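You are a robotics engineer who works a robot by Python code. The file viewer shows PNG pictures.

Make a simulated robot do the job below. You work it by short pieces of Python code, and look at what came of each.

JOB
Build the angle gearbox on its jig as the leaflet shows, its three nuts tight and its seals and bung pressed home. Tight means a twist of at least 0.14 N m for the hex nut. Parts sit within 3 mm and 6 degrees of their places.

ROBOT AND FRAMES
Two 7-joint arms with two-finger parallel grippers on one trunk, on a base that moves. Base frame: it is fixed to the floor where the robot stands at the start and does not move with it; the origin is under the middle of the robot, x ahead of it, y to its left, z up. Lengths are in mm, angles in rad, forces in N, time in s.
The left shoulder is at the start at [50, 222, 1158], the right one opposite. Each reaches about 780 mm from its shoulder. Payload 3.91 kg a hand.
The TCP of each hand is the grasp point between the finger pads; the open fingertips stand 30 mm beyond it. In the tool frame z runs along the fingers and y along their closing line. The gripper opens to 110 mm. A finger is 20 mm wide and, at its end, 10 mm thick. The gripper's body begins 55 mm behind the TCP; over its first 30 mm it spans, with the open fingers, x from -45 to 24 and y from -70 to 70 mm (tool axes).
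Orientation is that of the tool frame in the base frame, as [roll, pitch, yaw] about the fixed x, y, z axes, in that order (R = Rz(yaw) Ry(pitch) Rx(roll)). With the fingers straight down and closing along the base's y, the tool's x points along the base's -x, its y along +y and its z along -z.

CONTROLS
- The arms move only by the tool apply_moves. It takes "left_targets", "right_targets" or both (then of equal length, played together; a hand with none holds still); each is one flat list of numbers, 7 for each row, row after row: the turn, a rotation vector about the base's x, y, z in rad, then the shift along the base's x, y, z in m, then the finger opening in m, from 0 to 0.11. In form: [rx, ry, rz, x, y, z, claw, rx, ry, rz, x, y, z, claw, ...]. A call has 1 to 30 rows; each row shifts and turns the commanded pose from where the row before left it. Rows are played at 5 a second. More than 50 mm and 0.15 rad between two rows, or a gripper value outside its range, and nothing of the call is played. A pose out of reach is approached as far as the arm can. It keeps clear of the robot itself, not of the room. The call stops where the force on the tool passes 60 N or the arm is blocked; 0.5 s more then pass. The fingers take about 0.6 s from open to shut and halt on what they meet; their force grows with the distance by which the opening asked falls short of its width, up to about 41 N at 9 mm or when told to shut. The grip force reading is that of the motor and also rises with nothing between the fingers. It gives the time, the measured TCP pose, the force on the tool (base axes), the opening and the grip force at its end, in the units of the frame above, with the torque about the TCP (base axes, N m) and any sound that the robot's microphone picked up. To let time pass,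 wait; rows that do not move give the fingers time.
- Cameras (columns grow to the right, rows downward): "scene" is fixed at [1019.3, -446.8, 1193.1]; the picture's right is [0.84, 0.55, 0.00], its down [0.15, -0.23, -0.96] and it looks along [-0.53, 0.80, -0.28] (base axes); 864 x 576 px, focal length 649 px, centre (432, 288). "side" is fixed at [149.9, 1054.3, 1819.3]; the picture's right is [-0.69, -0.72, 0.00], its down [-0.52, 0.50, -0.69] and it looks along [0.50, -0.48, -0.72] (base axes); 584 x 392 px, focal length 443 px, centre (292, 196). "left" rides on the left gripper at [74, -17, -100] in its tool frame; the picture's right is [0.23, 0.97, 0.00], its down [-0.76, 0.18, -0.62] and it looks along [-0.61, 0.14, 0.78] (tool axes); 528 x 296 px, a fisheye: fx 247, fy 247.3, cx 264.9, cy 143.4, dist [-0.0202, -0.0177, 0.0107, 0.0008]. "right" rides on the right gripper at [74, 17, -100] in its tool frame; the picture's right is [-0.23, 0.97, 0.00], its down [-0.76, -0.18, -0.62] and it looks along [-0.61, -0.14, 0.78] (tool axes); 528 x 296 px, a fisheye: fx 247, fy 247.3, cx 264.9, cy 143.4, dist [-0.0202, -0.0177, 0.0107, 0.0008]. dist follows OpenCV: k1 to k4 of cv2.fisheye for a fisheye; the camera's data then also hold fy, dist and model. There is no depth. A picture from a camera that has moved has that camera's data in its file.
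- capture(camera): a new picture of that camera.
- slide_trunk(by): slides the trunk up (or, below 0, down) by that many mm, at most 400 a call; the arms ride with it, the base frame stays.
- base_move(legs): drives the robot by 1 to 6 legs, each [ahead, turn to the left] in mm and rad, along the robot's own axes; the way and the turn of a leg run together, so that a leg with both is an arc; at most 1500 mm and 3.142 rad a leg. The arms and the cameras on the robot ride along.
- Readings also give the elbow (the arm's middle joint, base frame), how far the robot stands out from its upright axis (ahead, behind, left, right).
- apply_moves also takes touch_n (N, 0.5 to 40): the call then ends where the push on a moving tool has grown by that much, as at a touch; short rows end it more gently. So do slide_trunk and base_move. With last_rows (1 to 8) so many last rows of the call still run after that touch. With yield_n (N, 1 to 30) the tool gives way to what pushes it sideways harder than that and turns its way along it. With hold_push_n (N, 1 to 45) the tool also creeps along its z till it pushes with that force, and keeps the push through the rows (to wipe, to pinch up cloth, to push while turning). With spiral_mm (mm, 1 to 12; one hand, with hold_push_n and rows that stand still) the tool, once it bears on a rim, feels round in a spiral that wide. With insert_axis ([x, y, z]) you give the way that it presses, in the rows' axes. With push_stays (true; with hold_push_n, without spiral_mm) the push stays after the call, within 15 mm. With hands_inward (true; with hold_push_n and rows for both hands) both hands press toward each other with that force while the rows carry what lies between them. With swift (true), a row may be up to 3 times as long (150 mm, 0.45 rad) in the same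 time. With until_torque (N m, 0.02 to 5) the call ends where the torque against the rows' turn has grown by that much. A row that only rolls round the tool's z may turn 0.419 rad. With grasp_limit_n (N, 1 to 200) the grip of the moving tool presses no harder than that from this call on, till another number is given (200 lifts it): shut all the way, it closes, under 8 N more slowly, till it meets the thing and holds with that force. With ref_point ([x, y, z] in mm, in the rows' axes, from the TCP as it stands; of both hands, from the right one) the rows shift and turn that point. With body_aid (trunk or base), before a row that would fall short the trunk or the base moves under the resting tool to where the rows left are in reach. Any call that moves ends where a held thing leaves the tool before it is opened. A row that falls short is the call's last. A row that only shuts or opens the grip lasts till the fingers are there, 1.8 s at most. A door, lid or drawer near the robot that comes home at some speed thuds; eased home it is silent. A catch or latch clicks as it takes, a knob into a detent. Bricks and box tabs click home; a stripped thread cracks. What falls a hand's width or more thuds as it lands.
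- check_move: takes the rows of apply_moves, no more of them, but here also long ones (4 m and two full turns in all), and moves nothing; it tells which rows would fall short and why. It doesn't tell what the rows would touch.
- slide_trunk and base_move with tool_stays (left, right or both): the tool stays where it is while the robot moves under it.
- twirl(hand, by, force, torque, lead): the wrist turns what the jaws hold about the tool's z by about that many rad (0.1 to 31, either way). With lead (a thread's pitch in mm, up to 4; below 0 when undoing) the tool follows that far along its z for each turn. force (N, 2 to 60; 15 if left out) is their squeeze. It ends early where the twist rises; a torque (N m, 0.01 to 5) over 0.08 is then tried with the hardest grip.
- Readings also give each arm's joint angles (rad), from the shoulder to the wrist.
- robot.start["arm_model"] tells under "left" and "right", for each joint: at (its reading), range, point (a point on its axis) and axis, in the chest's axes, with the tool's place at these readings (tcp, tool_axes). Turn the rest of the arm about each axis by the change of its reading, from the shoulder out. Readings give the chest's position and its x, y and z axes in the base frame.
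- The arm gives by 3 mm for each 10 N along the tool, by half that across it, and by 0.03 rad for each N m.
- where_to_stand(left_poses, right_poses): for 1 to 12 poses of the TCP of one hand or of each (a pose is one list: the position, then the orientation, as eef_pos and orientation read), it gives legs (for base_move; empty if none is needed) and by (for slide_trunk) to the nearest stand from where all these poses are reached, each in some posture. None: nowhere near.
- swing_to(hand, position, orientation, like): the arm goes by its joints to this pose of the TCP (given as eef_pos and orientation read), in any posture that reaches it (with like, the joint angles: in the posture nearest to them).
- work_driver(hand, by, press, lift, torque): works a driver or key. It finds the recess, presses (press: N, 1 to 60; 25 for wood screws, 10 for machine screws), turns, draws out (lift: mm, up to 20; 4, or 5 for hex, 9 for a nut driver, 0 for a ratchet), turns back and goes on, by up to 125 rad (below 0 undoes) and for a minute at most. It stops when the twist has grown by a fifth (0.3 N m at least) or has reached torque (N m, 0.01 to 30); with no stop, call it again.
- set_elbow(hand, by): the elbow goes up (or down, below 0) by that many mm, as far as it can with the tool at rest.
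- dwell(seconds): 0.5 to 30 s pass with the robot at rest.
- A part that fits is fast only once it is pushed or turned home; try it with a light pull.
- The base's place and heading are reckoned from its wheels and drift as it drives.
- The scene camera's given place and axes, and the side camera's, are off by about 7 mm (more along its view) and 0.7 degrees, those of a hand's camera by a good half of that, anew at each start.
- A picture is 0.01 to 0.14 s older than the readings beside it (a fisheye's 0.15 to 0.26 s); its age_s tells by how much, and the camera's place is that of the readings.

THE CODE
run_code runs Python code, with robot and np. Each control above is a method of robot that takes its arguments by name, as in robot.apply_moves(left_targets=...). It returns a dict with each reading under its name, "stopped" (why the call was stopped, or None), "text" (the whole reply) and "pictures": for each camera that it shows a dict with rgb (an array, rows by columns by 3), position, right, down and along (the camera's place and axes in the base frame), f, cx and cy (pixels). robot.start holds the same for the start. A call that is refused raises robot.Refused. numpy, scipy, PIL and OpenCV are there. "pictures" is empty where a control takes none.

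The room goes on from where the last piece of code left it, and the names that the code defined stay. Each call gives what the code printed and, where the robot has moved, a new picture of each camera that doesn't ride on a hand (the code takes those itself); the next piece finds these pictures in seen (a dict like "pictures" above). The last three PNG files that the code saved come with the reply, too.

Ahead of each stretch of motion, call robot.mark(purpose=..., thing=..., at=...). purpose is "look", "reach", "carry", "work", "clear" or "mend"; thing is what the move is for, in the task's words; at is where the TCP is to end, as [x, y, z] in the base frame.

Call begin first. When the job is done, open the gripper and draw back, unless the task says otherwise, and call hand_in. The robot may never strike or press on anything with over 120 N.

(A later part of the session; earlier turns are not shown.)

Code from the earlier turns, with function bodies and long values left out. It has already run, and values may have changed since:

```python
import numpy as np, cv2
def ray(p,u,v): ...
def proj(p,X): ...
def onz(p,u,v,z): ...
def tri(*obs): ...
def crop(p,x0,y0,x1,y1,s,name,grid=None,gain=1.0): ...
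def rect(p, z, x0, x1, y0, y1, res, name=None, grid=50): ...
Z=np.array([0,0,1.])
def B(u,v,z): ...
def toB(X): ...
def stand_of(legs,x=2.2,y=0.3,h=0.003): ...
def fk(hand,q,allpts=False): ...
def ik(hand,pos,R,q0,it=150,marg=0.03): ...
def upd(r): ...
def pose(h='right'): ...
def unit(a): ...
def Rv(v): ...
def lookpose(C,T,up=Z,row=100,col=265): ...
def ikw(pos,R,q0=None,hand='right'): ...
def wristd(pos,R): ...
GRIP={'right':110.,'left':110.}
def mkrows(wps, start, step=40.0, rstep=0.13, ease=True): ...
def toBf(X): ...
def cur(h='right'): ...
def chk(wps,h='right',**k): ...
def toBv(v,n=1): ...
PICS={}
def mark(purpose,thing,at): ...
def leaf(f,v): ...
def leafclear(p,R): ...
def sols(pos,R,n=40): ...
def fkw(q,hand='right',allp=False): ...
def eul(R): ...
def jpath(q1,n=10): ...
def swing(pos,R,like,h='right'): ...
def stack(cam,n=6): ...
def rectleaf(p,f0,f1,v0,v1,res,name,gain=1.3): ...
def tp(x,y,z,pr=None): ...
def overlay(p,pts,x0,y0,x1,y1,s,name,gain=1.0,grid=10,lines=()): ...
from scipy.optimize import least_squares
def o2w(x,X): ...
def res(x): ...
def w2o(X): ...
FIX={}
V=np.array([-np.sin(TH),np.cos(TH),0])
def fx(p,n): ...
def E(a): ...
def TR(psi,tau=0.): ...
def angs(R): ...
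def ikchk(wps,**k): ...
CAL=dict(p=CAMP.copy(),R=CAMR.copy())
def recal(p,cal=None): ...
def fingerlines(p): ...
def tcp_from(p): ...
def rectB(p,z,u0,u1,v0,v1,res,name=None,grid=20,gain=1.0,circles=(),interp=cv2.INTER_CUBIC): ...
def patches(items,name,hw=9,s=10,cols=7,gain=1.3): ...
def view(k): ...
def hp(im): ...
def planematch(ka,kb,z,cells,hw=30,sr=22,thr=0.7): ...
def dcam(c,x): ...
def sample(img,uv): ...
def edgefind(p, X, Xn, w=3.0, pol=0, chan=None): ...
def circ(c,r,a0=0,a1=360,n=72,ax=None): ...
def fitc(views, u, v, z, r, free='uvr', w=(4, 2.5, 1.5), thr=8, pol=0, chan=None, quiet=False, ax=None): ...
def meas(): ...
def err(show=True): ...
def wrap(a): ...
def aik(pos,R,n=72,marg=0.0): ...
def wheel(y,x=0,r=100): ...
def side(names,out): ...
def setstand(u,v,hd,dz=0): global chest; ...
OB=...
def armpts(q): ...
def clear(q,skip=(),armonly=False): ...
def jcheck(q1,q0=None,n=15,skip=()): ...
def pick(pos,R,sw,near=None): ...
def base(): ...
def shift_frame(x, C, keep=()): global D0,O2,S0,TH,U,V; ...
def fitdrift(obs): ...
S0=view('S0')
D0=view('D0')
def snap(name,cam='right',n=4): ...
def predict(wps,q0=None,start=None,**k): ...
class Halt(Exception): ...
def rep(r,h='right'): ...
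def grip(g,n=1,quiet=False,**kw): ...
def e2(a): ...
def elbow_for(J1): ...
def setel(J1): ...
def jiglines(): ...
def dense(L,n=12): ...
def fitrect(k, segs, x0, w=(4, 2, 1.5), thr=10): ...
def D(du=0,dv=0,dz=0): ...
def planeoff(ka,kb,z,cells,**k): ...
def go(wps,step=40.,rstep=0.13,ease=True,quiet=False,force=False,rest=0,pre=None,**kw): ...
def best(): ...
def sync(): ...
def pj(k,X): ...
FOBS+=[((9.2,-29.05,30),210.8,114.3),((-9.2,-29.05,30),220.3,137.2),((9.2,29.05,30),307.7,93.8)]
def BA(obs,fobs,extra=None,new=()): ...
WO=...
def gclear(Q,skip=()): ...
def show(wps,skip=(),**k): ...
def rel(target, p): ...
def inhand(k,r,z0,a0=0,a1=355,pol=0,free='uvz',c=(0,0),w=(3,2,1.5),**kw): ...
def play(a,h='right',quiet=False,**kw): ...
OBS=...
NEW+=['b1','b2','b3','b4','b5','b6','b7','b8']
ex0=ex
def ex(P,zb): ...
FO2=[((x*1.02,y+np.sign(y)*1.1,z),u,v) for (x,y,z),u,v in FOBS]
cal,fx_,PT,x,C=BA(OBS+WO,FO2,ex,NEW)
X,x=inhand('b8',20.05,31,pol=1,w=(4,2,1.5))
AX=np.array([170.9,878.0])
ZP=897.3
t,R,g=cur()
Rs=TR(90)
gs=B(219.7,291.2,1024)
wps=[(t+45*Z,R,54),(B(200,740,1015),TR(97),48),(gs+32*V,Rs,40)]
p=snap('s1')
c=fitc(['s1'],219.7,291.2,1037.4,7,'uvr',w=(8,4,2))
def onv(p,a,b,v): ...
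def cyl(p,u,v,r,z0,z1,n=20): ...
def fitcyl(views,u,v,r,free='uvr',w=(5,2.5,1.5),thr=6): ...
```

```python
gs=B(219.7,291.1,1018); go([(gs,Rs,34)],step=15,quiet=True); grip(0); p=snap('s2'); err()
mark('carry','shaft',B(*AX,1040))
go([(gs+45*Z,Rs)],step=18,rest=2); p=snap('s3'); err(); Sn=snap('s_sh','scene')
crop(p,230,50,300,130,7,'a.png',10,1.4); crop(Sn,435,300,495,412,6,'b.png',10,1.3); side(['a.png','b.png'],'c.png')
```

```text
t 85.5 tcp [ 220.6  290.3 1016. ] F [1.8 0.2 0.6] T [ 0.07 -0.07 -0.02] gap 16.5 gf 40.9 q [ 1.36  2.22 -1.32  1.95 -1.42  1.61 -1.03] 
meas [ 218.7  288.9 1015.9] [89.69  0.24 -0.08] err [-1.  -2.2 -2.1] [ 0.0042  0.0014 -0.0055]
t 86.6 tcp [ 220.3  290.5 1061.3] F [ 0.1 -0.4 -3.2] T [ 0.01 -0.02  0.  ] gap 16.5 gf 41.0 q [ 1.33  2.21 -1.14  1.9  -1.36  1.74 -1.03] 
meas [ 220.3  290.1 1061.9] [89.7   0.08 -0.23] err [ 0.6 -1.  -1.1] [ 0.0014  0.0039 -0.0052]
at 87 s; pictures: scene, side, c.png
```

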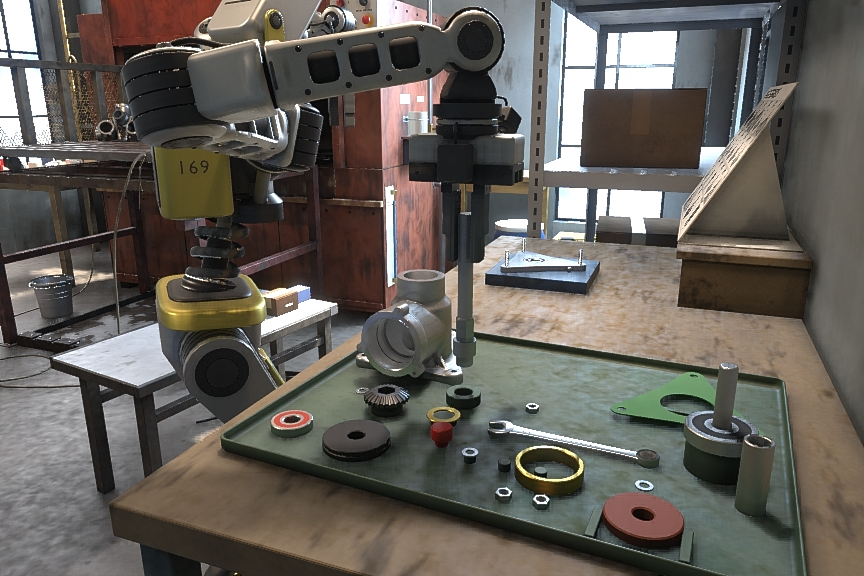

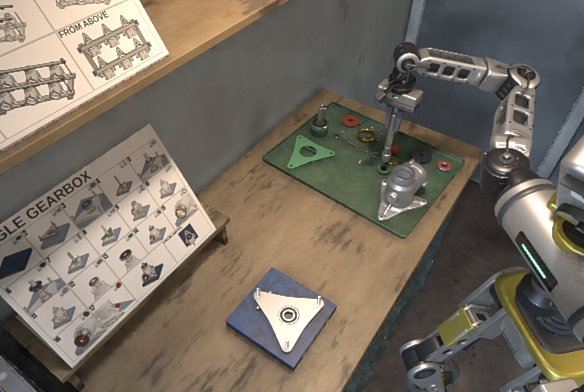

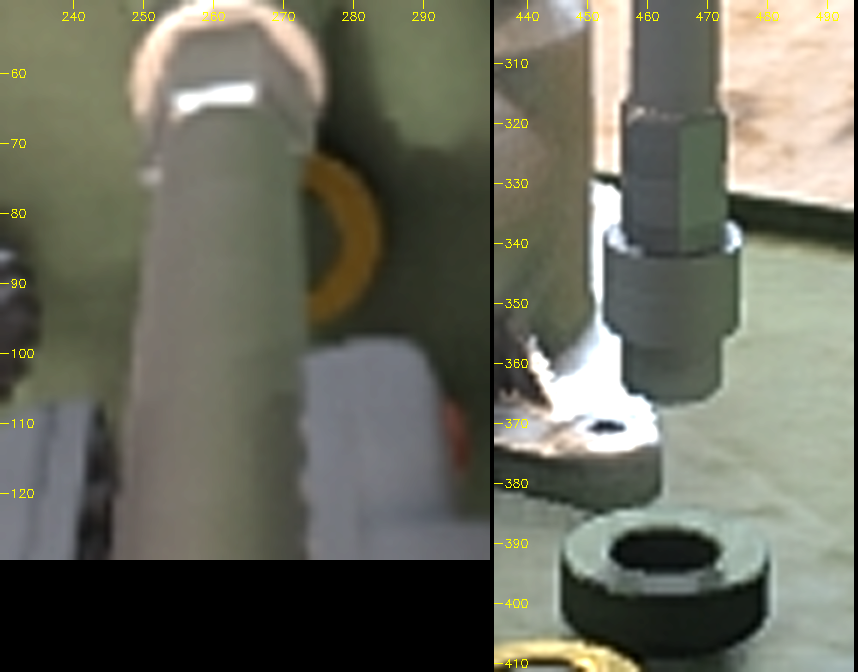

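```python
OB.pop('shaft'); OB['cup']=(220,291,20,877)
X,x=inhand('s3',11.9,121.6,10,170,pol=-1,free='uv',w=(6,3,2))
HX=np.array([X[0],X[1],153.]); t,R,g=cur(); hov=B(*AX,ZP+8)-R@HX
wps=[(B(245,400,1090),R),(B(200,760,1100),R),(hov+20*Z,R),(hov,R)]
show(wps); go(wps,rest=3); p=snap('s4'); err()
X,x=inhand('s4',11.9,121.6,10,170,pol=-1,free='uv',w=(4,3,2),c=X[:2])
c=fitc([('s4',-20,200)],*AX,ZP-0.4,20.05,'uv',pol=1,w=(4,3,2))
overlay(p,[],200,0,330,110,7,'a.png',1.2,10,[circ(B(*x[:3]),11.9),circ(B(*c[:3]),20.05)])
```

```text
{'u': 220.1, 'v': 294.02, 'z': 940.27, 'r': 11.9} n 72 med 0.19 inl 0.97
   in tool [  3.75   0.28 121.6 ]
rows 18 worst 70.8 arm clear (136, 'hous') qend [-1.12  2.54  1.23  1.54 -1.21  1.39  0.07] margin [0.03 0.03 1.25 0.58 1.47 0.03 2.04] maxwd 518 elbow z 1168
   hand clear (67, 'hous')
rows 18 worst 70.8 arm clear (136, 'hous') qend [-1.12  2.54  1.23  1.54 -1.21  1.39  0.07] margin [0.03 0.03 1.25 0.58 1.47 0.03 2.04] maxwd 518 elbow z 1168
   hand clear (67, 'hous')
Traceback (most recent call last):
  File "code64", line 6, in <module>
    show(wps); go(wps,rest=3); p=snap('s4'); err()
               ~~^^^^^^^^^^^^
  File "code44", line 5, in go
    show(wps,step=step,rstep=rstep,ease=ease); raise Halt('path not safe')
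                                               ^^^^^^^^^^^^^^^^^^^^^^^^^^^
Halt: path not safe
at 87 s; pictures: none, as the robot has not moved
```

```python
for z1,z2,uu in[(1062,1062,245),(1055,1055,300),(1062,1070,300)]:
    wps=[(B(uu,400,z1),R),(B(uu-10,600,z2),R),(B(185,790,1098),R),(hov+25*Z,R),(hov,R)]; print(z1,z2,uu); show(wps)
    Q=predict(wps)[1]; print(Q[:,0].round(2))
```

```text
1062 1062 245
rows 18 worst 0.2 arm clear (101, 'hous') qend [ 1.6   0.33 -1.28  1.14 -1.67  1.86  0.02] margin [1.31 0.41 1.29 0.54 1.19 0.03 2.04] maxwd 518 elbow z 1137
   hand clear (50, 'hous')
[1.32 1.29 1.26 1.24 1.23 1.23 1.24 1.27 1.34 1.43 1.49 1.56 1.6  1.62 1.64 1.65 1.64 1.6 ]
1055 1055 300
rows 19 worst 0.2 arm clear (96, 'hous') qend [ 1.6   0.33 -1.28  1.14 -1.67  1.86  0.02] margin [1.32 0.43 1.29 0.63 1.19 0.03 2.01] maxwd 518 elbow z 1133
   hand clear (64, 'hous')
[1.31 1.27 1.24 1.22 1.23 1.23 1.25 1.28 1.3  1.36 1.43 1.49 1.56 1.6  1.62 1.64 1.65 1.64 1.6 ]
1062 1070 300
rows 19 worst 0.1 arm clear (107, 'hous') qend [ 1.6   0.33 -1.28  1.14 -1.67  1.85  0.03] margin [1.31 0.43 1.28 0.64 1.19 0.03 2.01] maxwd 518 elbow z 1143
   hand clear (67, 'hous')
[1.31 1.26 1.23 1.22 1.22 1.23 1.26 1.32 1.42 1.46 1.51 1.55 1.59 1.61 1.62 1.64 1.65 1.64 1.6 ]
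at 87 s; pictures: none, as the robot has not moved
```

```python
wps=[(B(260,400,1064),R),(B(235,620,1068),R),(B(190,800,1072),R),(hov,R)]
show(wps); go(wps,rest=3); p=snap('s4'); err()
X,x=inhand('s4',11.9,121.6,10,170,pol=-1,free='uv',w=(4,3,2),c=X[:2])
c=fitc([('s4',-20,200)],*AX,ZP-0.4,20.05,'uv',pol=1,w=(4,3,2))
overlay(p,[],200,0,330,110,7,'a.png',1.2,10,[circ(B(*x[:3]),11.9),circ(B(*c[:3]),20.05)])
```

```text
rows 16 worst 0.1 arm clear (106, 'hous') qend [ 1.57  0.32 -1.22  1.14 -1.72  1.89  0.02] margin [1.4  0.42 1.34 0.6  1.14 0.03 2.04] maxwd 514 elbow z 1142
   hand clear (56, 'hous')
t 90.5 tcp [ 170.5  874.7 1058. ] F [ 0.4 -0.2 -2.8] T [-0.02 -0.05  0.  ] gap 16.5 gf 40.6 q [ 1.71  0.35 -1.48  1.15 -1.5   1.75  0.03] 
meas [ 169.3  874.2 1059.2] [89.74  0.15 -0.28] err [-1.3 -0.1  0.9] [ 0.0026  0.005  -0.0045]
{'u': 168.93, 'v': 877.35, 'z': 937.61, 'r': 11.9} n 65 med 0.19 inl 0.88
   in tool [  2.84   0.22 121.6 ]
{'u': 169.64, 'v': 879.56, 'z': 896.9, 'r': 20.05} n 72 med 0.12 inl 0.94
at 91 s; pictures: scene, side, a.png
```

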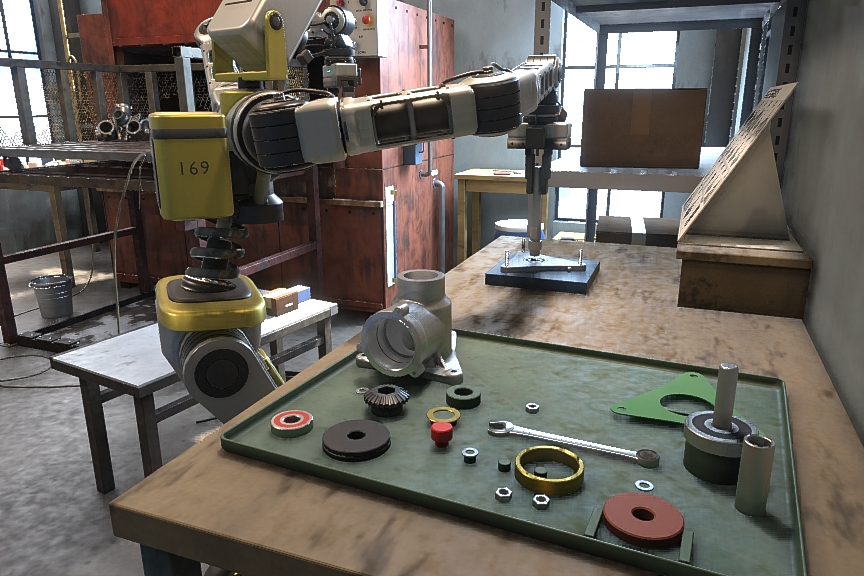

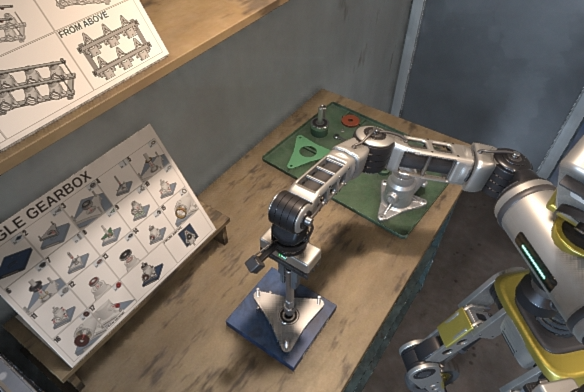

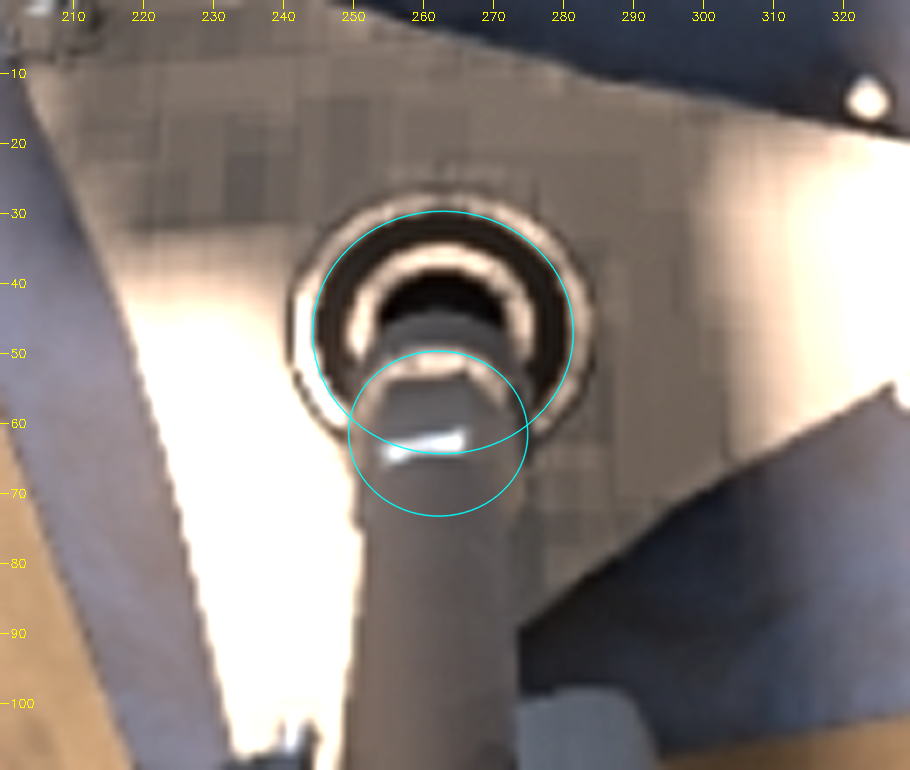

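```python
t,R,g=cur(); t1=t+D(0.5,1.4)
go([(t1-3*Z,R)],quiet=True)
r=go([(t1-26*Z,R)],step=3,ease=False,touch_n=5); err()
p=snap('s5'); X,x=inhand('s5',11.9,121.6,10,170,pol=-1,free='uv',w=(4,3,2),c=X[:2])
c=fitc([('s5',-20,200)],*AX,ZP-0.4,20.05,'uv',pol=1,w=(4,3,2))
```

```text
t 92.5 tcp [ 172.   875.1 1048.4] F [ 0.4 -0.6 -1.7] T [0.   0.08 0.02] gap 16.5 gf 40.7 q [ 1.7   0.35 -1.48  1.15 -1.51  1.74  0.03] stopped in row 4 (right hand): the force on the tool changed by as much as was asked; the commanded pose now lies on the row's line, as far along as the tool got
meas [ 171.5  874.7 1047.4] [89.7   0.14 -0.23] err [ 0.3 -0.9 -1. ] [ 0.0024  0.0041 -0.0053]
{'u': 170.99, 'v': 877.98, 'z': 925.8, 'r': 11.9} n 69 med 0.13 inl 0.93
   in tool [  2.95   0.01 121.6 ]
{'u': 171.72, 'v': 879.71, 'z': 896.9, 'r': 20.05} n 72 med 0.14 inl 0.88
at 93 s; pictures: scene, side
```

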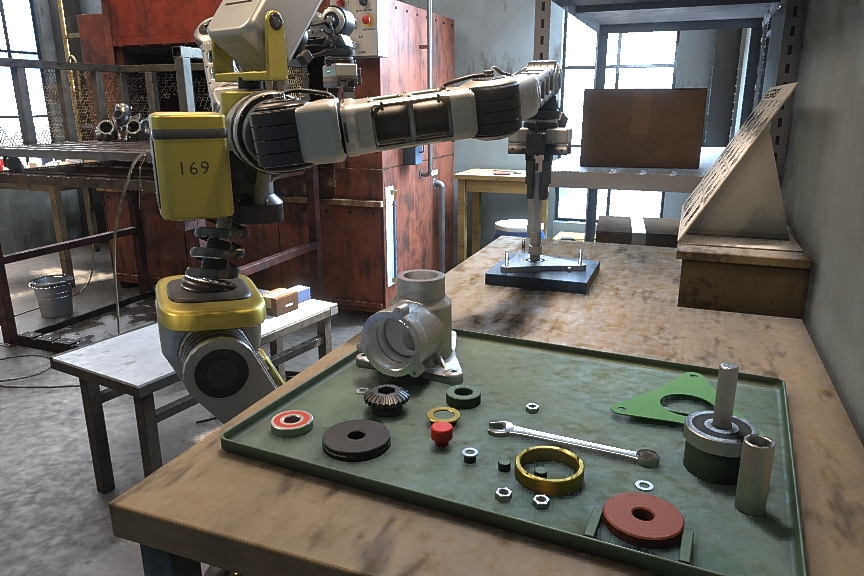

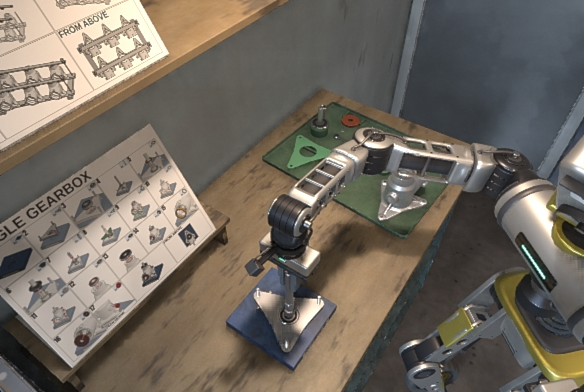

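```python
t,R,g=cur(); go([(t+D(0.4,1.2,0.5),R)],quiet=True)
r=play([[0,0,0,0,0,0,0]]*3,hold_push_n=10,spiral_mm=3)
p=snap('s6'); print(toB(p['tcp'][0])); X,x=inhand('s6',11.9,121.6,10,170,pol=-1,free='uv',w=(4,3,2),c=X[:2])
c=fitc([('s6',-20,200)],*AX,ZP-0.4,20.05,'uv',pol=1,w=(4,3,2))
```

```text
t 110.8 tcp [ 174.8  874.2 1034.7] F [-0.1  3.6  4. ] T [0.35 0.04 0.07] gap 16.5 gf 41.2 q [ 1.67  0.38 -1.48  1.18 -1.53  1.7   0.04] the right tool went since the first touch: [1.7, -2.5, 0.1]
[ 173.6  874.  1034.6]
{'u': 172.7, 'v': 879.8, 'z': 913.09, 'r': 11.9} n 68 med 0.19 inl 0.88
   in tool [  3.06  -0.14 121.6 ]
{'u': 172.29, 'v': 879.38, 'z': 896.9, 'r': 20.05} n 72 med 0.14 inl 0.93
at 111 s; pictures: scene, side
```

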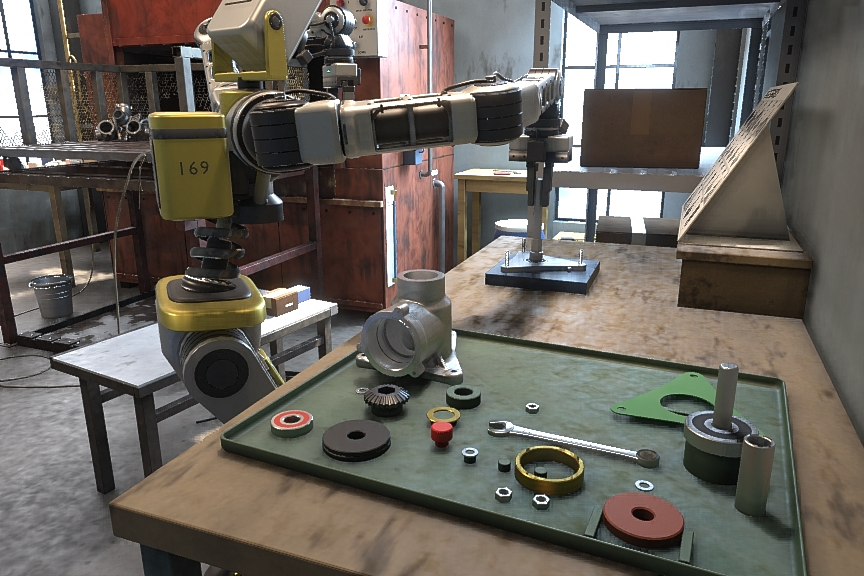

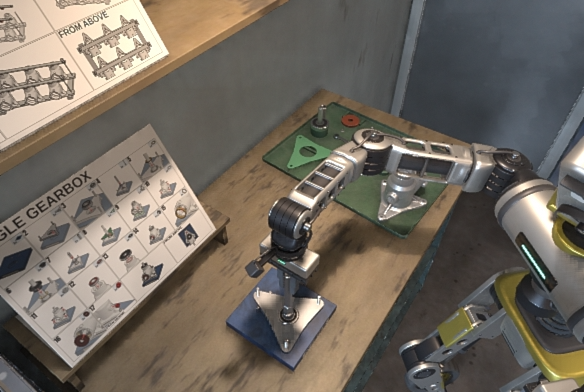

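```python
mark('clear','shaft',pose()[0]); grip(40); p=snap('s7'); OB['jshaft']=(171,878,9,1057)
fitcyl([('s7',950,1000)],171,878,8.5,'ur'); inhand('s7',11.9,121.6,10,170,pol=-1,free='uv',w=(4,3,2),c=X[:2])
def tri_b(*o): X,e=tri(*o); return toB(X),e
print('shim',tri_b((view('b1'),284.7,189.5),(S0,443,413.3),(view('plate2'),160.5,144)))
for k,a0,a1 in(('b1',0,355),('S0',-20,200),('s3',-90,90)): fitc([(k,a0,a1)],215,237,873,16,'uvr',w=(5,3,2),chan=(1,0,-1),pol=-1); fitc([(k,a0,a1)],215,237,873,11,'uvr',w=(5,3,2),chan=(1,0,-1),pol=1)
print('gear',tri_b((view('plate2'),114.7,137.5),(S0,385.7,389.3),(view('plate3'),87,173)))
def feas(c,psi,tau,off=(-3,0,25),skip=()):
    R=TR(psi,tau); t=c-R@np.array(off,float); S=aik(t,R,72,0.06); S=S[(S[:,5]>0)&(S[:,2]<0.3)&(S[:,7]<30)&(S[:,7]>-125)]
    S=[s for s in S if clear(s[:7],armonly=True)[0]>25]
    if not S: return None
    s=S[len(S)//2]; return (round(S[0][7]),round(S[-1][7])),s[:7].round(2).tolist(),clear(s[:7],skip=('tray',)+skip)
for nm,c in(('shim',B(215,237,872)),('gear',B(146,240,880))):
    for psi in(-20,0,20,40,60,80,100): print(nm,psi,feas(c,psi,48))
for psi in(20,40,60,80,100,120): print('jig',psi,feas(B(*AX,915),psi,48,skip=('jig','jshaft')),feas(B(*AX,1065),psi,48,skip=('jig','jshaft')))
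```

```text
t 111.7 tcp [ 175.1  874.2 1034.9] F [0.  0.8 0.6] T [-0.02 -0.03 -0.02] gap 40.2 gf 0.1 q [ 1.67  0.38 -1.48  1.18 -1.53  1.7   0.04] 
{'u': 172.37, 'v': 878.0, 'r': 8.34} 35 0.15
{'u': 172.81, 'v': 879.2, 'z': 915.58, 'r': 11.9} n 69 med 0.31 inl 0.67
   in tool [  3.55  -0.34 121.61]
shim (array([216.2, 236.7, 873.4]), [0.7, 1.0, 1.5])
{'u': 214.89, 'v': 237.47, 'z': 873.0, 'r': 18.35} n 72 med 0.2 inl 0.96
{'u': 214.69, 'v': 237.49, 'z': 873.0, 'r': 11.37} n 72 med 0.18 inl 0.92
{'u': 215.83, 'v': 237.2, 'z': 873.0, 'r': 18.35} n 72 med 0.17 inl 0.88
{'u': 215.51, 'v': 235.98, 'z': 873.0, 'r': 11.14} n 72 med 0.19 inl 0.99
{'u': 215.14, 'v': 238.37, 'z': 873.0, 'r': 18.94} n 57 med 0.18 inl 0.96
{'u': 213.98, 'v': 238.05, 'z': 873.0, 'r': 12.77} n 51 med 0.18 inl 0.98
gear (array([145.1, 243.4, 887. ]), [1.6, 1.0, 1.7])
shim -20 None
shim 0 None
shim 20 ((-40, 30), [-0.05, 2.13, -1.8, 2.04, 1.78, 1.04, -2.93], (-6, 'cup'))
shim 40 ((-50, 30), [0.58, 2.21, -2.07, 1.81, 1.03, 0.79, -2.69], (11, 'cup'))
shim 60 ((-75, 30), [0.78, 2.18, -2.09, 1.57, 0.49, 0.94, -2.45], (22, 'hside'))
shim 80 ((-120, 30), [1.22, 2.18, -2.09, 1.33, -0.17, 1.2, -2.18], (24, 'cup'))
shim 100 ((-115, 20), [1.25, 2.0, -2.09, 1.1, -0.29, 1.48, -2.35], (24, 'cup'))
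gear -20 None
gear 0 ((-20, -5), [0.65, 2.4, -2.23, 2.36, 2.1, 0.76, 2.85], (-18, 'hside'))
gear 20 None
gear 40 ((-25, 5), [0.69, 2.37, -2.24, 1.97, 0.94, 0.79, -2.8], (0, 'hside'))
gear 60 ((-35, 10), [0.68, 2.28, -2.19, 1.76, 0.61, 0.98, -2.68], (19, 'hside'))
gear 80 ((-65, 10), [0.89, 2.26, -2.13, 1.57, 0.11, 1.13, -2.49], (34, 'cup'))
gear 100 ((-105, 5), [1.27, 2.26, -2.05, 1.41, -0.43, 1.4, -2.31], (17, 'cup'))
jig 20 ((-105, -35), [1.68, 0.33, -2.01, 1.75, -2.34, 1.48, 2.05], (164, 'hous')) ((-100, -25), [2.1, 0.34, -2.0, 1.78, -1.95, 1.46, 1.88], (196, 'hous'))
jig 40 ((-110, -40), [1.63, 0.54, -1.96, 1.9, -2.53, 1.26, 1.77], (140, 'hous')) ((-120, -35), [1.94, 0.58, -1.8, 1.93, -2.14, 1.35, 1.54], (176, 'hous'))
jig 60 ((-100, -45), [1.73, 0.67, -2.08, 1.95, -2.56, 0.87, 1.54], (142, 'hous')) ((-120, -45), [1.9, 0.76, -1.76, 1.98, -2.09, 1.07, 1.15], (160, 'hous'))
jig 80 ((-100, -50), [1.65, 0.82, -1.98, 1.88, -2.31, 0.54, 0.92], (123, 'hous')) ((-120, -50), [1.83, 0.87, -1.69, 1.91, -1.81, 0.84, 0.57], (147, 'hous'))
jig 100 ((-100, -50), [1.63, 0.84, -1.95, 1.7, -1.38, 0.4, -0.25], (120, 'hous')) ((-120, -55), [1.83, 0.89, -1.72, 1.73, -1.27, 0.77, -0.18], (146, 'hous'))
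jig 120 ((-105, -50), [1.59, 0.77, -1.91, 1.45, -0.73, 0.68, -1.12], (117, 'hous')) ((-120, -50), [1.79, 0.81, -1.71, 1.48, -0.84, 0.97, -0.83], (147, 'hous'))
at 112 s; pictures: scene, side
```

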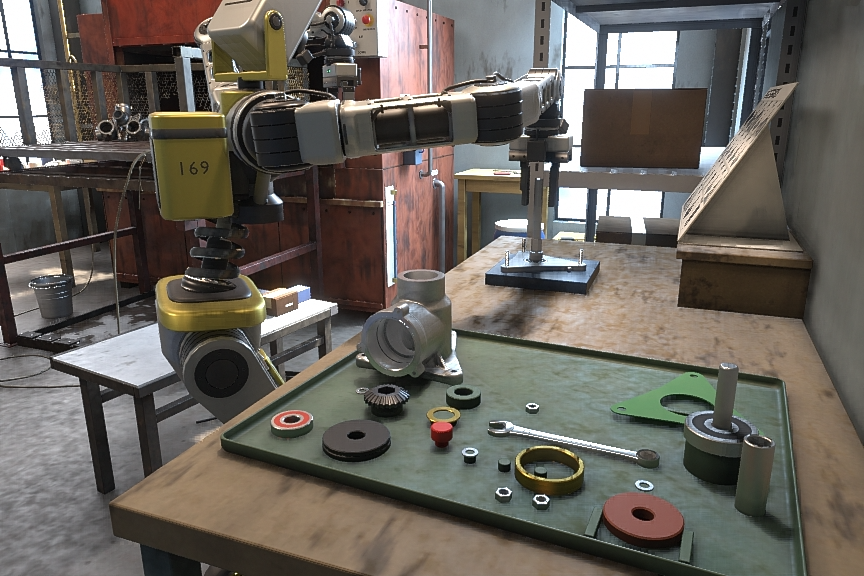

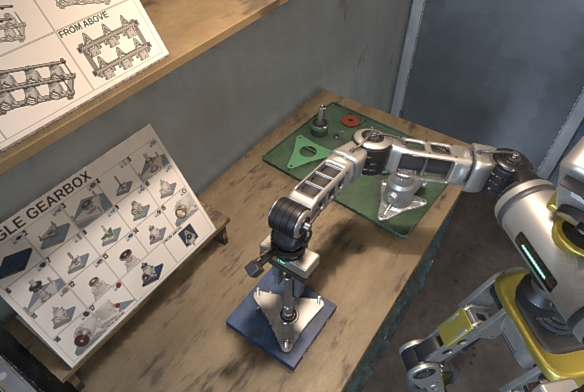

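```python
def boxl(pr,x0,x1,y0,y1,z0,z1):
    c=lambda x,y,z:tp(x,y,z,pr)
    return [[c(x0,y0,z),c(x1,y0,z),c(x1,y1,z),c(x0,y1,z),c(x0,y0,z)] for z in(z0,z1)]+[[c(x,y,z0),c(x,y,z1)] for x in(x0,x1) for y in(y0,y1)]
def handlines(pr): return boxl(pr,-24,24,-70,70,-110,-55)+boxl(pr,-45,-24,-20,20,-100,-58)
pr=PICS['leaf2']['tcp']; cp=lambda pr:[pr[0]+pr[1]@CAL['p']]
overlay(view('s_l2'),cp(pr),545,90,675,190,6,'a.png',1.5,10,handlines(pr))
pr=PICS['s3']['tcp']; overlay(view('s_sh'),cp(pr),400,60,540,270,3.5,'b.png',1.5,10,handlines(pr))
pr=PICS['leaf2']['tcp']; overlay(view('d_l2'),cp(pr),165,245,265,340,5,'d.png',1.5,10,handlines(pr)); side(['a.png','b.png','d.png'],'c.png')
```

```text
at 112 s; pictures: c.png
```

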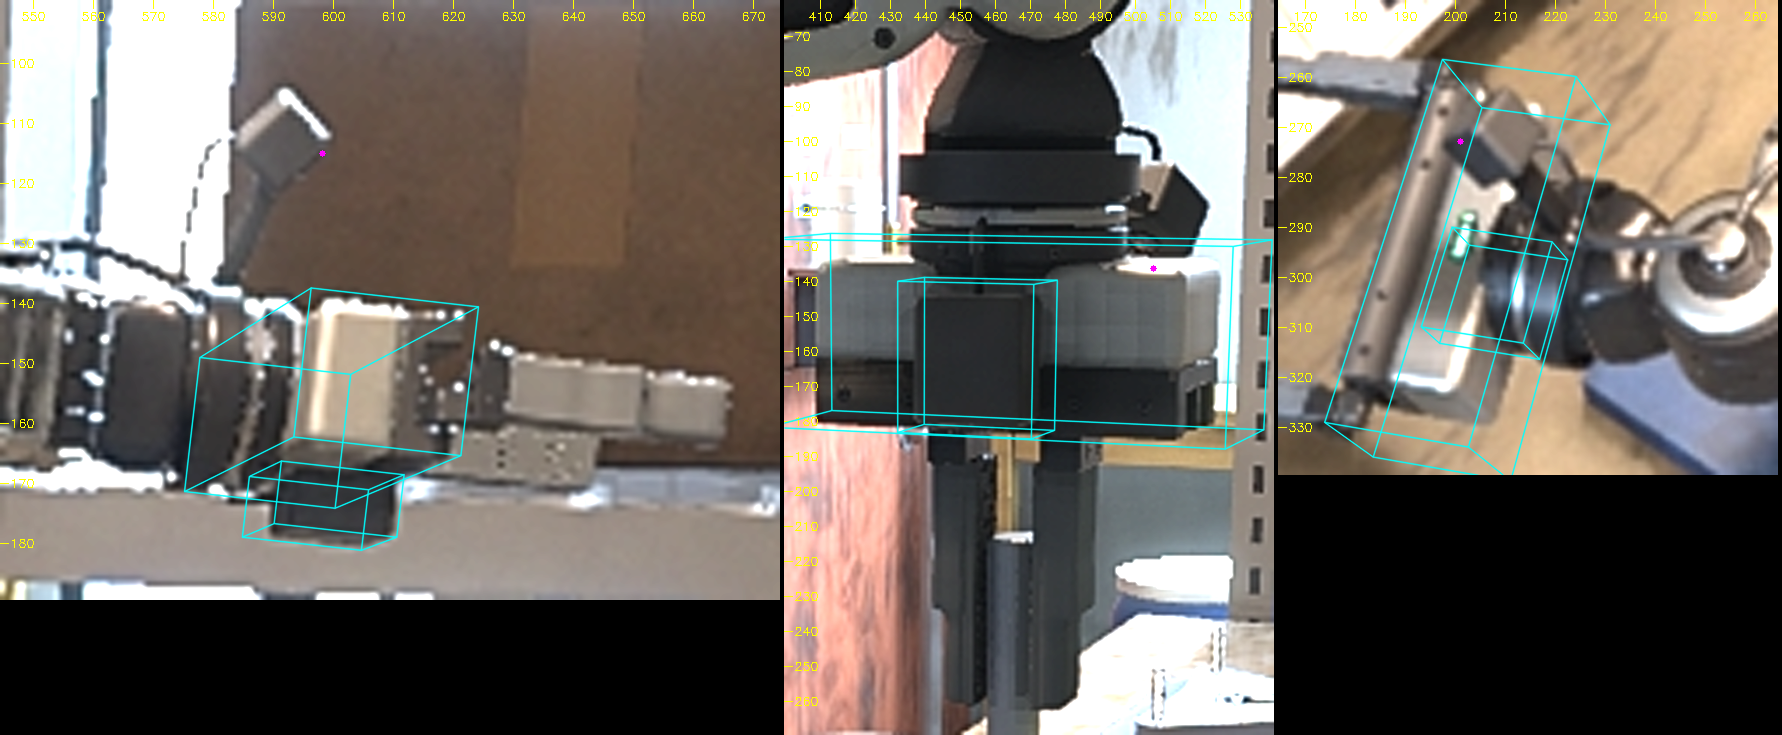

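```python
def armpts(q):
    t,R,pts=fkw(q,allp=True); P=[];r=[]
    for a,b,rr in((pts[1],pts[3],55),(pts[3],pts[5],48),(pts[5],t-140*R[:,2],40)):
        for s in np.linspace(0,1,7): P.append(a+(b-a)*s); r.append(rr)
    g=GRIP['right']/2+7
    for x,y,z,rr in[(0,0,-80,28),(0,40,-80,28),(0,-40,-80,28),(-25,0,-76,23),(85,21,-108,19),(55,10,-125,12),(0,g,20,12),(0,-g,20,12),(0,g,-20,14),(0,-g,-20,14)]:
        P.append(t+R@np.array([x,y,z])); r.append(rr)
    return np.array([toBf(x) for x in P]),np.array(r)
sync(); t,R,g=cur()
SHM=np.array([215.2,237.2,872.4]); Rsh=TR(100,44); OFF=np.array([-4,0,26.]); gsh=B(*SHM)-Rsh@OFF
wps=[(t+D(3,-50,8),R,44),(B(240,600,1010),TR(95,22),48),(B(255,330,965),TR(100,44),50),(gsh+38*Z,Rsh,50)]
q_,s_=show(wps,skip=('jshaft',)); show([(gsh,Rsh,50)],q0=q_,start=s_,step=15,skip=('cup',));
```

```text
rows 17 worst 0.1 arm clear (86, 'jshaft') qend [ 1.56  2.18 -1.87  1.24 -0.75  1.59 -2.01] margin [1.3  0.38 0.7  0.53 1.35 0.29 0.99] maxwd 500 elbow z 1148
   hand clear (39, 'hside')
rows 3 worst 0.0 arm clear (65, 'tray') qend [ 1.64  2.15 -2.02  1.18 -0.75  1.54 -2.08] margin [1.33 0.39 0.55 1.15 2.11 0.43 0.92] maxwd 508 elbow z 1134
   hand clear (62, 'hside')
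at 112 s; pictures: none, as the robot has not moved
```

```python
mark('reach','brass shim',gsh); go(wps,rest=3); p=snap('m1'); err(); 
for r0,pol in((18.2,-1),(11.4,1)):
    fitc(['m1'],215.2,237.2,873.4,r0,'uvr',w=(6,3,2),chan=(1,0,-1),pol=pol); c=fitc(['m1','b1','S0'],215.2,237.2,873.4,r0,'uvzr',w=(5,3,2),chan=(1,0,-1),pol=pol)
overlay(p,[],0,0,528,215,2.5,'a.png',1.2,20,[circ(B(*c[:3]),c[3])])
```

```text
t 116.0 tcp [215.9 220.2 931.7] F [-0.3 -0.   0.3] T [-0.01  0.03 -0.01] gap 49.2 gf 0.0 q [ 1.57  2.2  -1.84  1.26 -0.79  1.6  -2.  ] 
meas [215.6 219.7 932.7] [100.26  42.74   0.44] err [-2.3 -2.5  0.8] [-0.0203 -0.0114  0.0045]
{'u': 216.1, 'v': 238.53, 'z': 873.4, 'r': 19.08} n 55 med 0.11 inl 0.96
{'u': 215.29, 'v': 238.39, 'z': 872.16, 'r': 18.68} n 188 med 0.38 inl 0.73
{'u': 215.71, 'v': 237.23, 'z': 873.4, 'r': 10.76} n 51 med 0.12 inl 1.0
{'u': 215.38, 'v': 237.32, 'z': 872.6, 'r': 10.9} n 195 med 0.25 inl 0.82
at 116 s; pictures: scene, side, a.png
```

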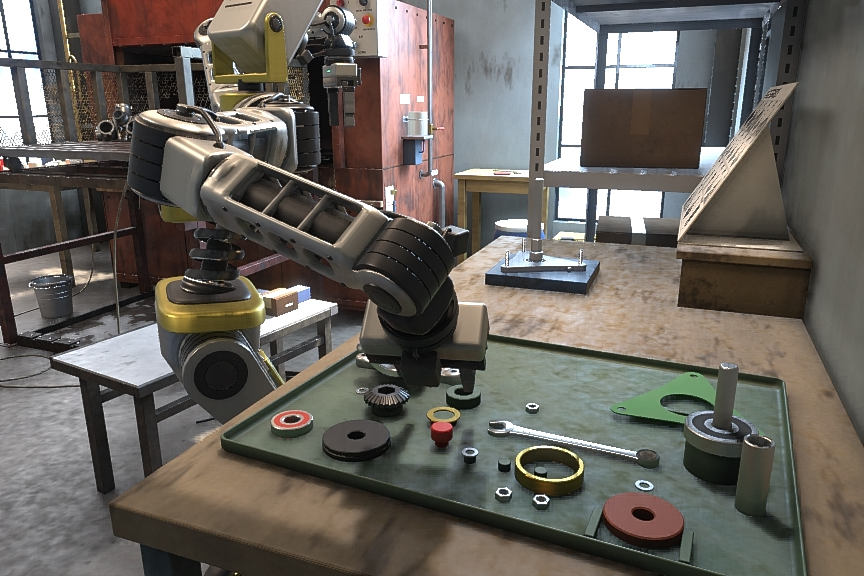

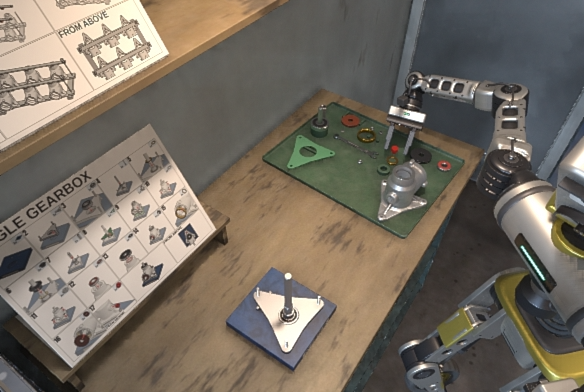

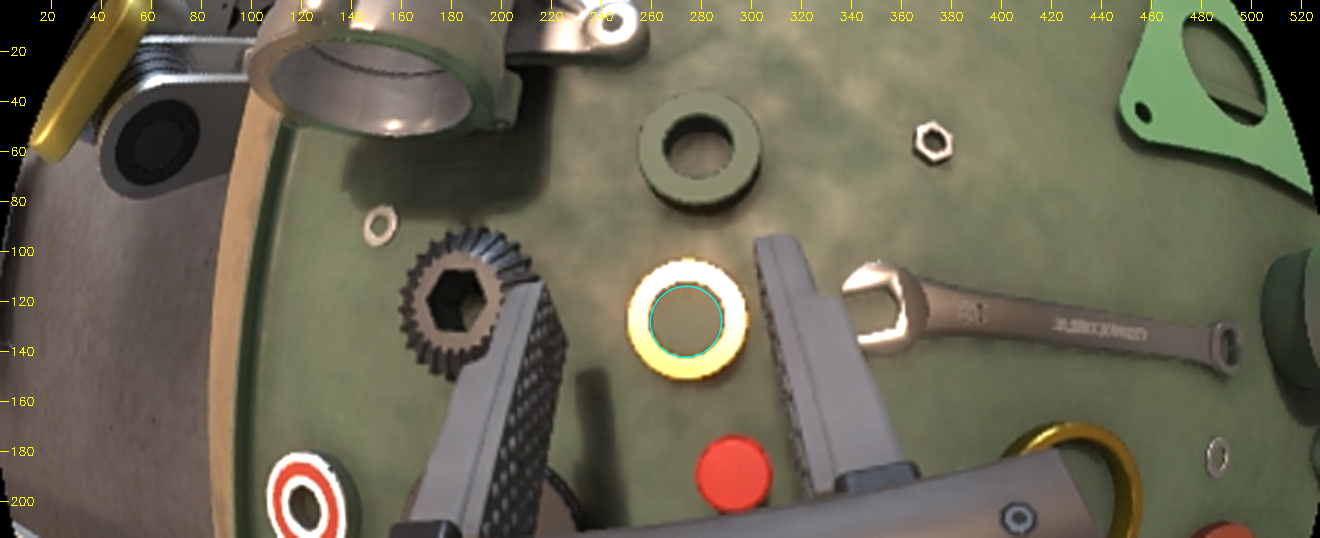

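```python
sync(); print(toB(cur()[0]),angs(cur()[1]))
SHM=np.array([215.7,237.7,872.2]); gsh=B(*SHM)-Rsh@OFF
go([(gsh,Rsh,48)],step=13,rest=2); p=snap('m2'); err()
c=fitc(['m2'],215.7,237.7,873,11,'uvr',w=(5,3,2),chan=(1,0,-1),pol=1); c2=fitc(['m2'],215.7,237.7,873,18.2,'uvr',w=(5,3,2),chan=(1,0,-1),pol=-1)
t,R=p['tcp']; print('in tool',(R.T@(B(*c[:3])-Z-t)).round(1),'lowest corner',toB(t+R@np.array([-10,0,30])))
```

```text
[216.  220.3 932.3] (np.float64(100.14), np.float64(42.69), np.float64(0.44))
t 117.4 tcp [219.3 223.5 891.8] F [-0.9 -0.3  6.2] T [ 0.06  0.05 -0.03] gap 48.0 gf 0.2 q [ 1.67  2.14 -2.04  1.17 -0.76  1.54 -2.09] 
meas [219.6 222.8 893.5] [100.26  44.02   0.11] err [ 1.3  0.1 -0.1] [ 0.0006 -0.0018  0.0045]
{'u': 216.65, 'v': 236.18, 'z': 873.0, 'r': 11.13} n 65 med 0.17 inl 0.92
{'u': 217.22, 'v': 237.23, 'z': 873.0, 'r': 18.98} n 55 med 0.25 inl 0.96
in tool [-5.1 -0.6 25. ] lowest corner [217.3 236.3 865. ]
at 117 s; pictures: scene, side
```

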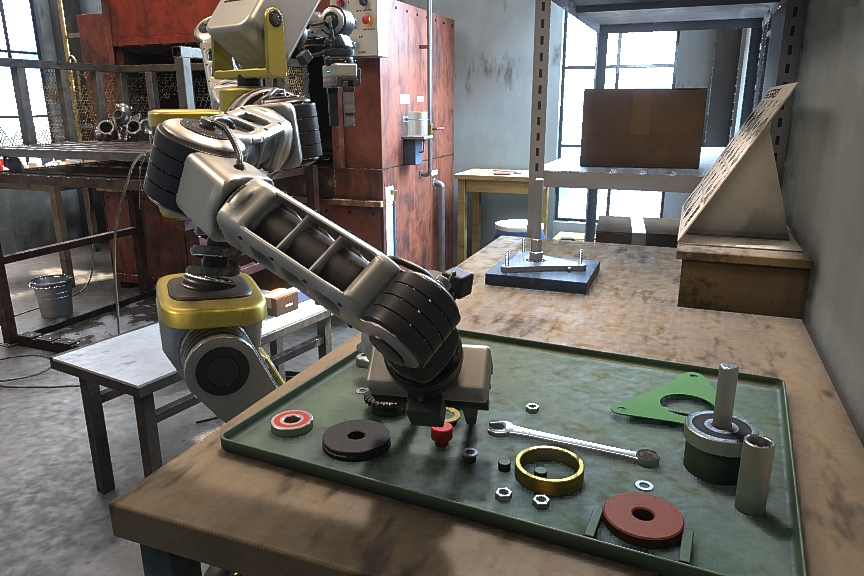

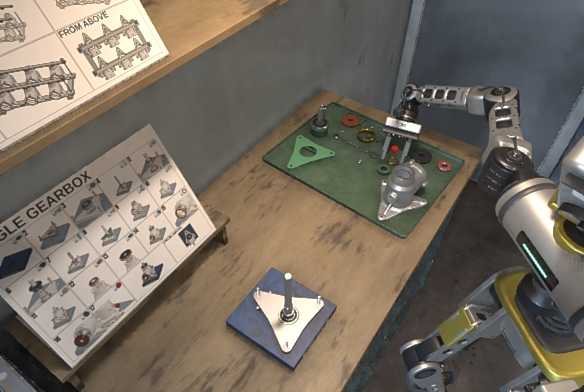

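```python
t,R,g=cur(); go([(t+D(-0.6,-0.8,1.8),R)],quiet=True); grip(0)
mark('carry','brass shim',B(*AX,937))
t,R,g=cur(); go([(t+40*Z,R)],step=18,rest=2); p=snap('m3'); err()
def inhandT(k,r,off,pol=0,free='uvz',a0=0,a1=355,w=(4,2.5,1.5),**kw):
    p=view(k); t,R=p['tcp']; c0=toBf(t+R@np.array(off,float)); x=fitc([(k,a0,a1)],*c0,r,free,pol=pol,w=w,**kw); X=R.T@(B(*x[:3])-t); print('   in tool',X.round(2)); return X,x
X,x=inhandT('m3',11.1,(-4,0,25),1,'uvr',chan=(1,0,-1)); X2,x2=inhandT('m3',18.2,(-4,0,25),-1,'uvr',chan=(1,0,-1))
Sn=snap('s_now','scene'); overlay(p,[],200,70,330,180,5,'a.png',1.2,20,[circ(B(*x[:3]),x[3]),circ(B(*x2[:3]),x2[3])]); Dn=snap('d_now','side'); crop(Dn,370,110,430,180,7,'b.png',10,1.3); side(['a.png','b.png'],'c.png')
```

```text
t 118.4 tcp [218.7 223.2 891.8] F [ 1.1 -0.2  2.8] T [0.02 0.03 0.01] gap 34.5 gf 40.8 q [ 1.67  2.14 -2.04  1.17 -0.76  1.54 -2.09] 
t 119.6 tcp [218.3 223.5 930.8] F [ 0.5  0.2 -1.6] T [ 0.   -0.05 -0.01] gap 34.5 gf 41.3 q [ 1.58  2.18 -1.88  1.23 -0.76  1.59 -2.02] 
meas [217.  222.1 931.9] [100.32  44.03   0.14] err [-0.7  0.1 -3.6] [ 0.0009 -0.0022  0.0056]
{'u': 214.0, 'v': 235.84, 'z': 911.18, 'r': 11.04} n 57 med 0.17 inl 0.93
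   in tool [-4.31 -0.55 24.7 ]
{'u': 214.37, 'v': 236.89, 'z': 911.18, 'r': 19.08} n 61 med 0.22 inl 0.87
   in tool [-3.62  0.   25.37]
at 120 s; pictures: scene, side, c.png
```

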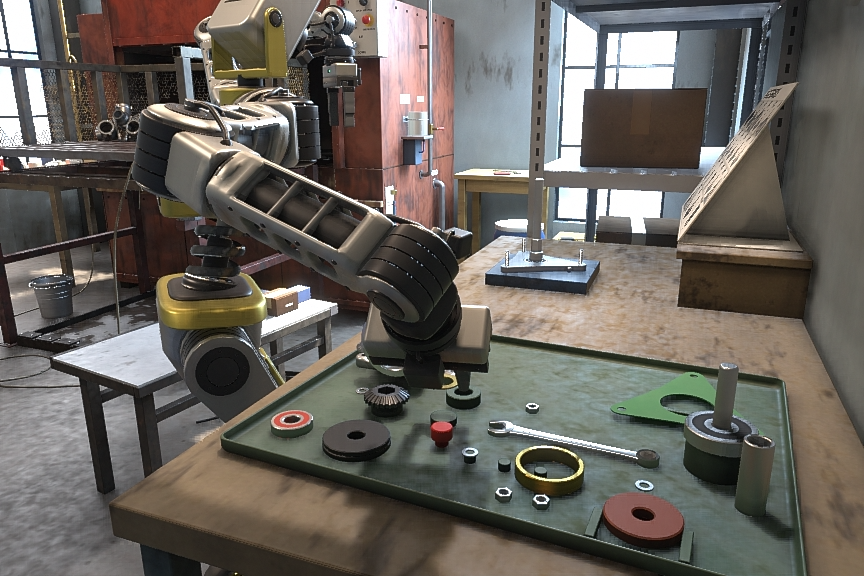

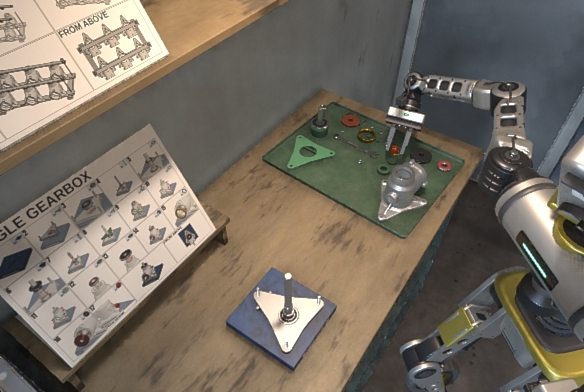

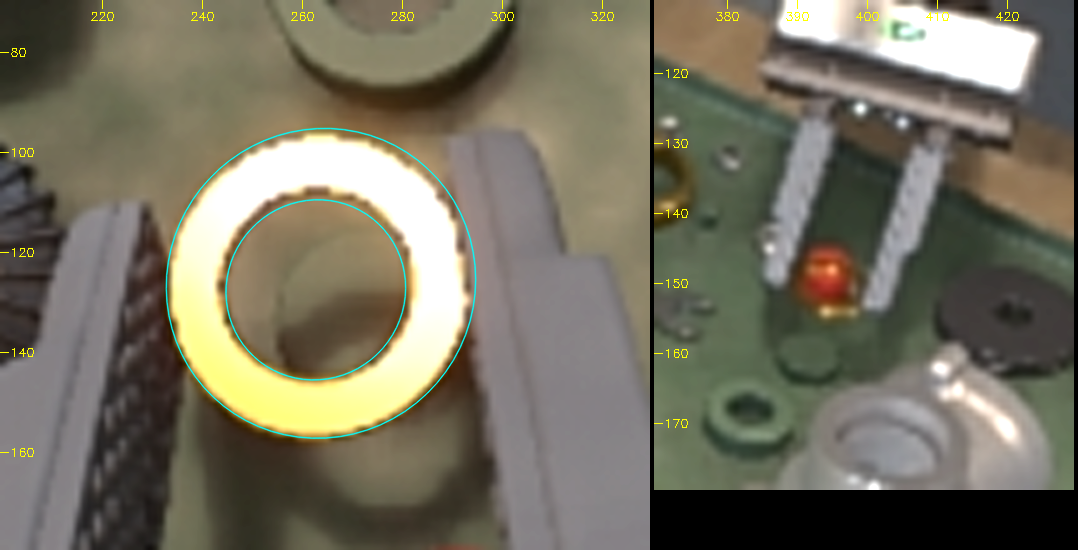

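```python
X,x=inhandT('m3',12,(-4,0,25),1,'uvr'); X2,x2=inhandT('m3',17.8,(-4,0,25),-1,'uvr')
crop(PICS['leaf1'],160,72,220,130,9,'a.png',None,1.4); crop(PICS['leaf1'],432,62,495,125,8,'b.png',None,1.6); crop(D0,22,268,62,312,12,'d.png',None,1.3); side(['a.png','b.png','d.png'],'c.png')
```

```text
{'u': 214.11, 'v': 236.31, 'z': 911.18, 'r': 11.98} n 72 med 0.24 inl 1.0
   in tool [-3.99 -0.36 25.01]
{'u': 214.13, 'v': 236.4, 'z': 911.18, 'r': 18.33} n 72 med 0.16 inl 0.93
   in tool [-3.93 -0.32 25.07]
at 120 s; pictures: c.png
```

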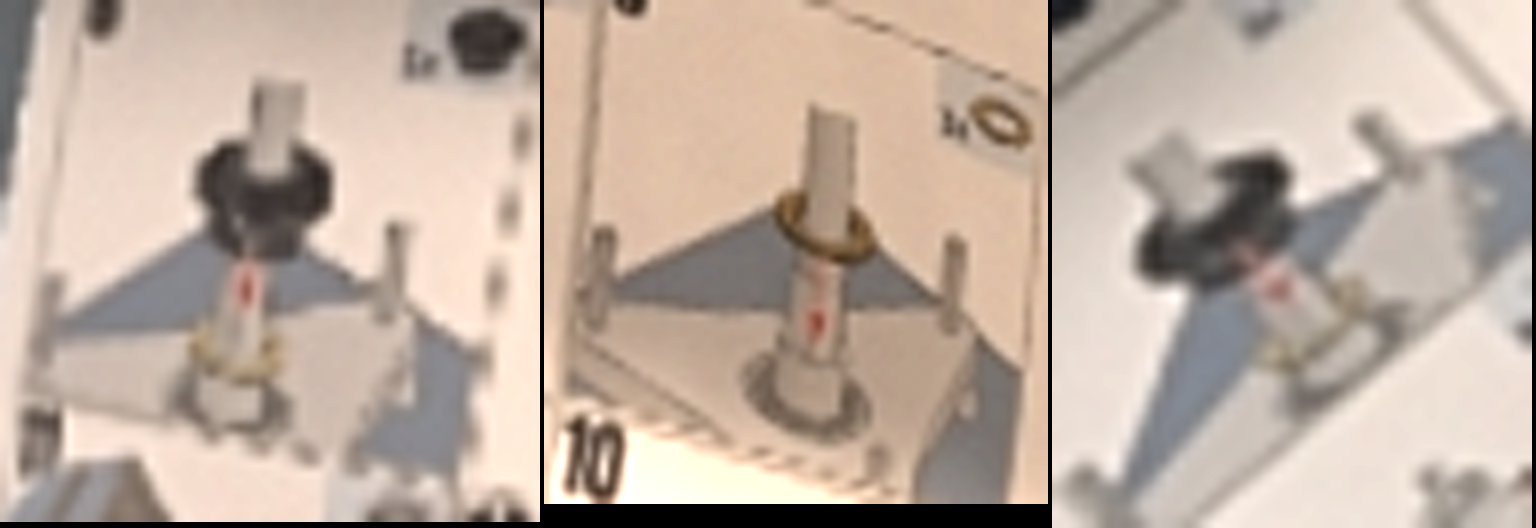

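```python
sync(); HX=np.array([-3.95,-0.33,25.05]); R=TR(100,44)
def at(u,v,z,R,off=None): return B(u,v,z)-R@(HX if off is None else off)
SA=np.array([171.7,878.6])
wps=[(at(240,330,970,R),R),(at(240,600,1035,R),R),(at(190,810,1082,R),R),(at(*SA,1072,R),R)]
q_,s_=show(wps); show([(at(*SA,918,R),R)],q0=q_,start=s_,skip=('jshaft','jig'))
go(wps,rest=3); p=snap('m4'); err()
X,x=inhandT('m4',18.2,HX,-1,'uvr')
c=fitc(['m4'],*SA,1056,7.5,'uvr',w=(6,3,2))
overlay(p,[],200,60,330,180,6,'a.png',1.2,20,[circ(B(*x[:3]),x[3]),circ(B(*c[:3]),c[3])])
```

```text
rows 18 worst 0.0 arm clear (116, 'tray') qend [ 1.56  0.83 -1.31  1.69 -1.47  1.05 -0.11] margin [1.41 0.39 0.74 0.59 1.39 0.44 1.05] maxwd 490 elbow z 1154
   hand clear (9, 'jshaft')
rows 5 worst 0.0 arm clear (62, 'jshaft') qend [ 1.28  0.84 -1.44  1.68 -1.65  0.75 -0.18] margin [1.45 1.24 1.13 0.79 1.21 1.   2.82] maxwd 420 elbow z 1098
   hand clear (67, 'hous')
t 123.9 tcp [ 173.7  864.7 1091.5] F [ 0.  -0.4  0. ] T [-0.01  0.    0.01] gap 34.5 gf 40.5 q [ 1.61  0.84 -1.38  1.69 -1.44  1.02 -0.11] 
meas [ 174.6  865.  1091.3] [99.78 44.08 -0.03] err [ 0.   0.7 -1.5] [ 0.0013  0.0007 -0.0038]
{'u': 171.8, 'v': 879.04, 'z': 1070.55, 'r': 18.16} n 69 med 0.25 inl 0.94
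   in tool [-4.14 -0.35 24.87]
{'u': 172.97, 'v': 878.6, 'z': 1056.0, 'r': 7.14} n 72 med 0.26 inl 0.74
at 124 s; pictures: scene, side, a.png
```

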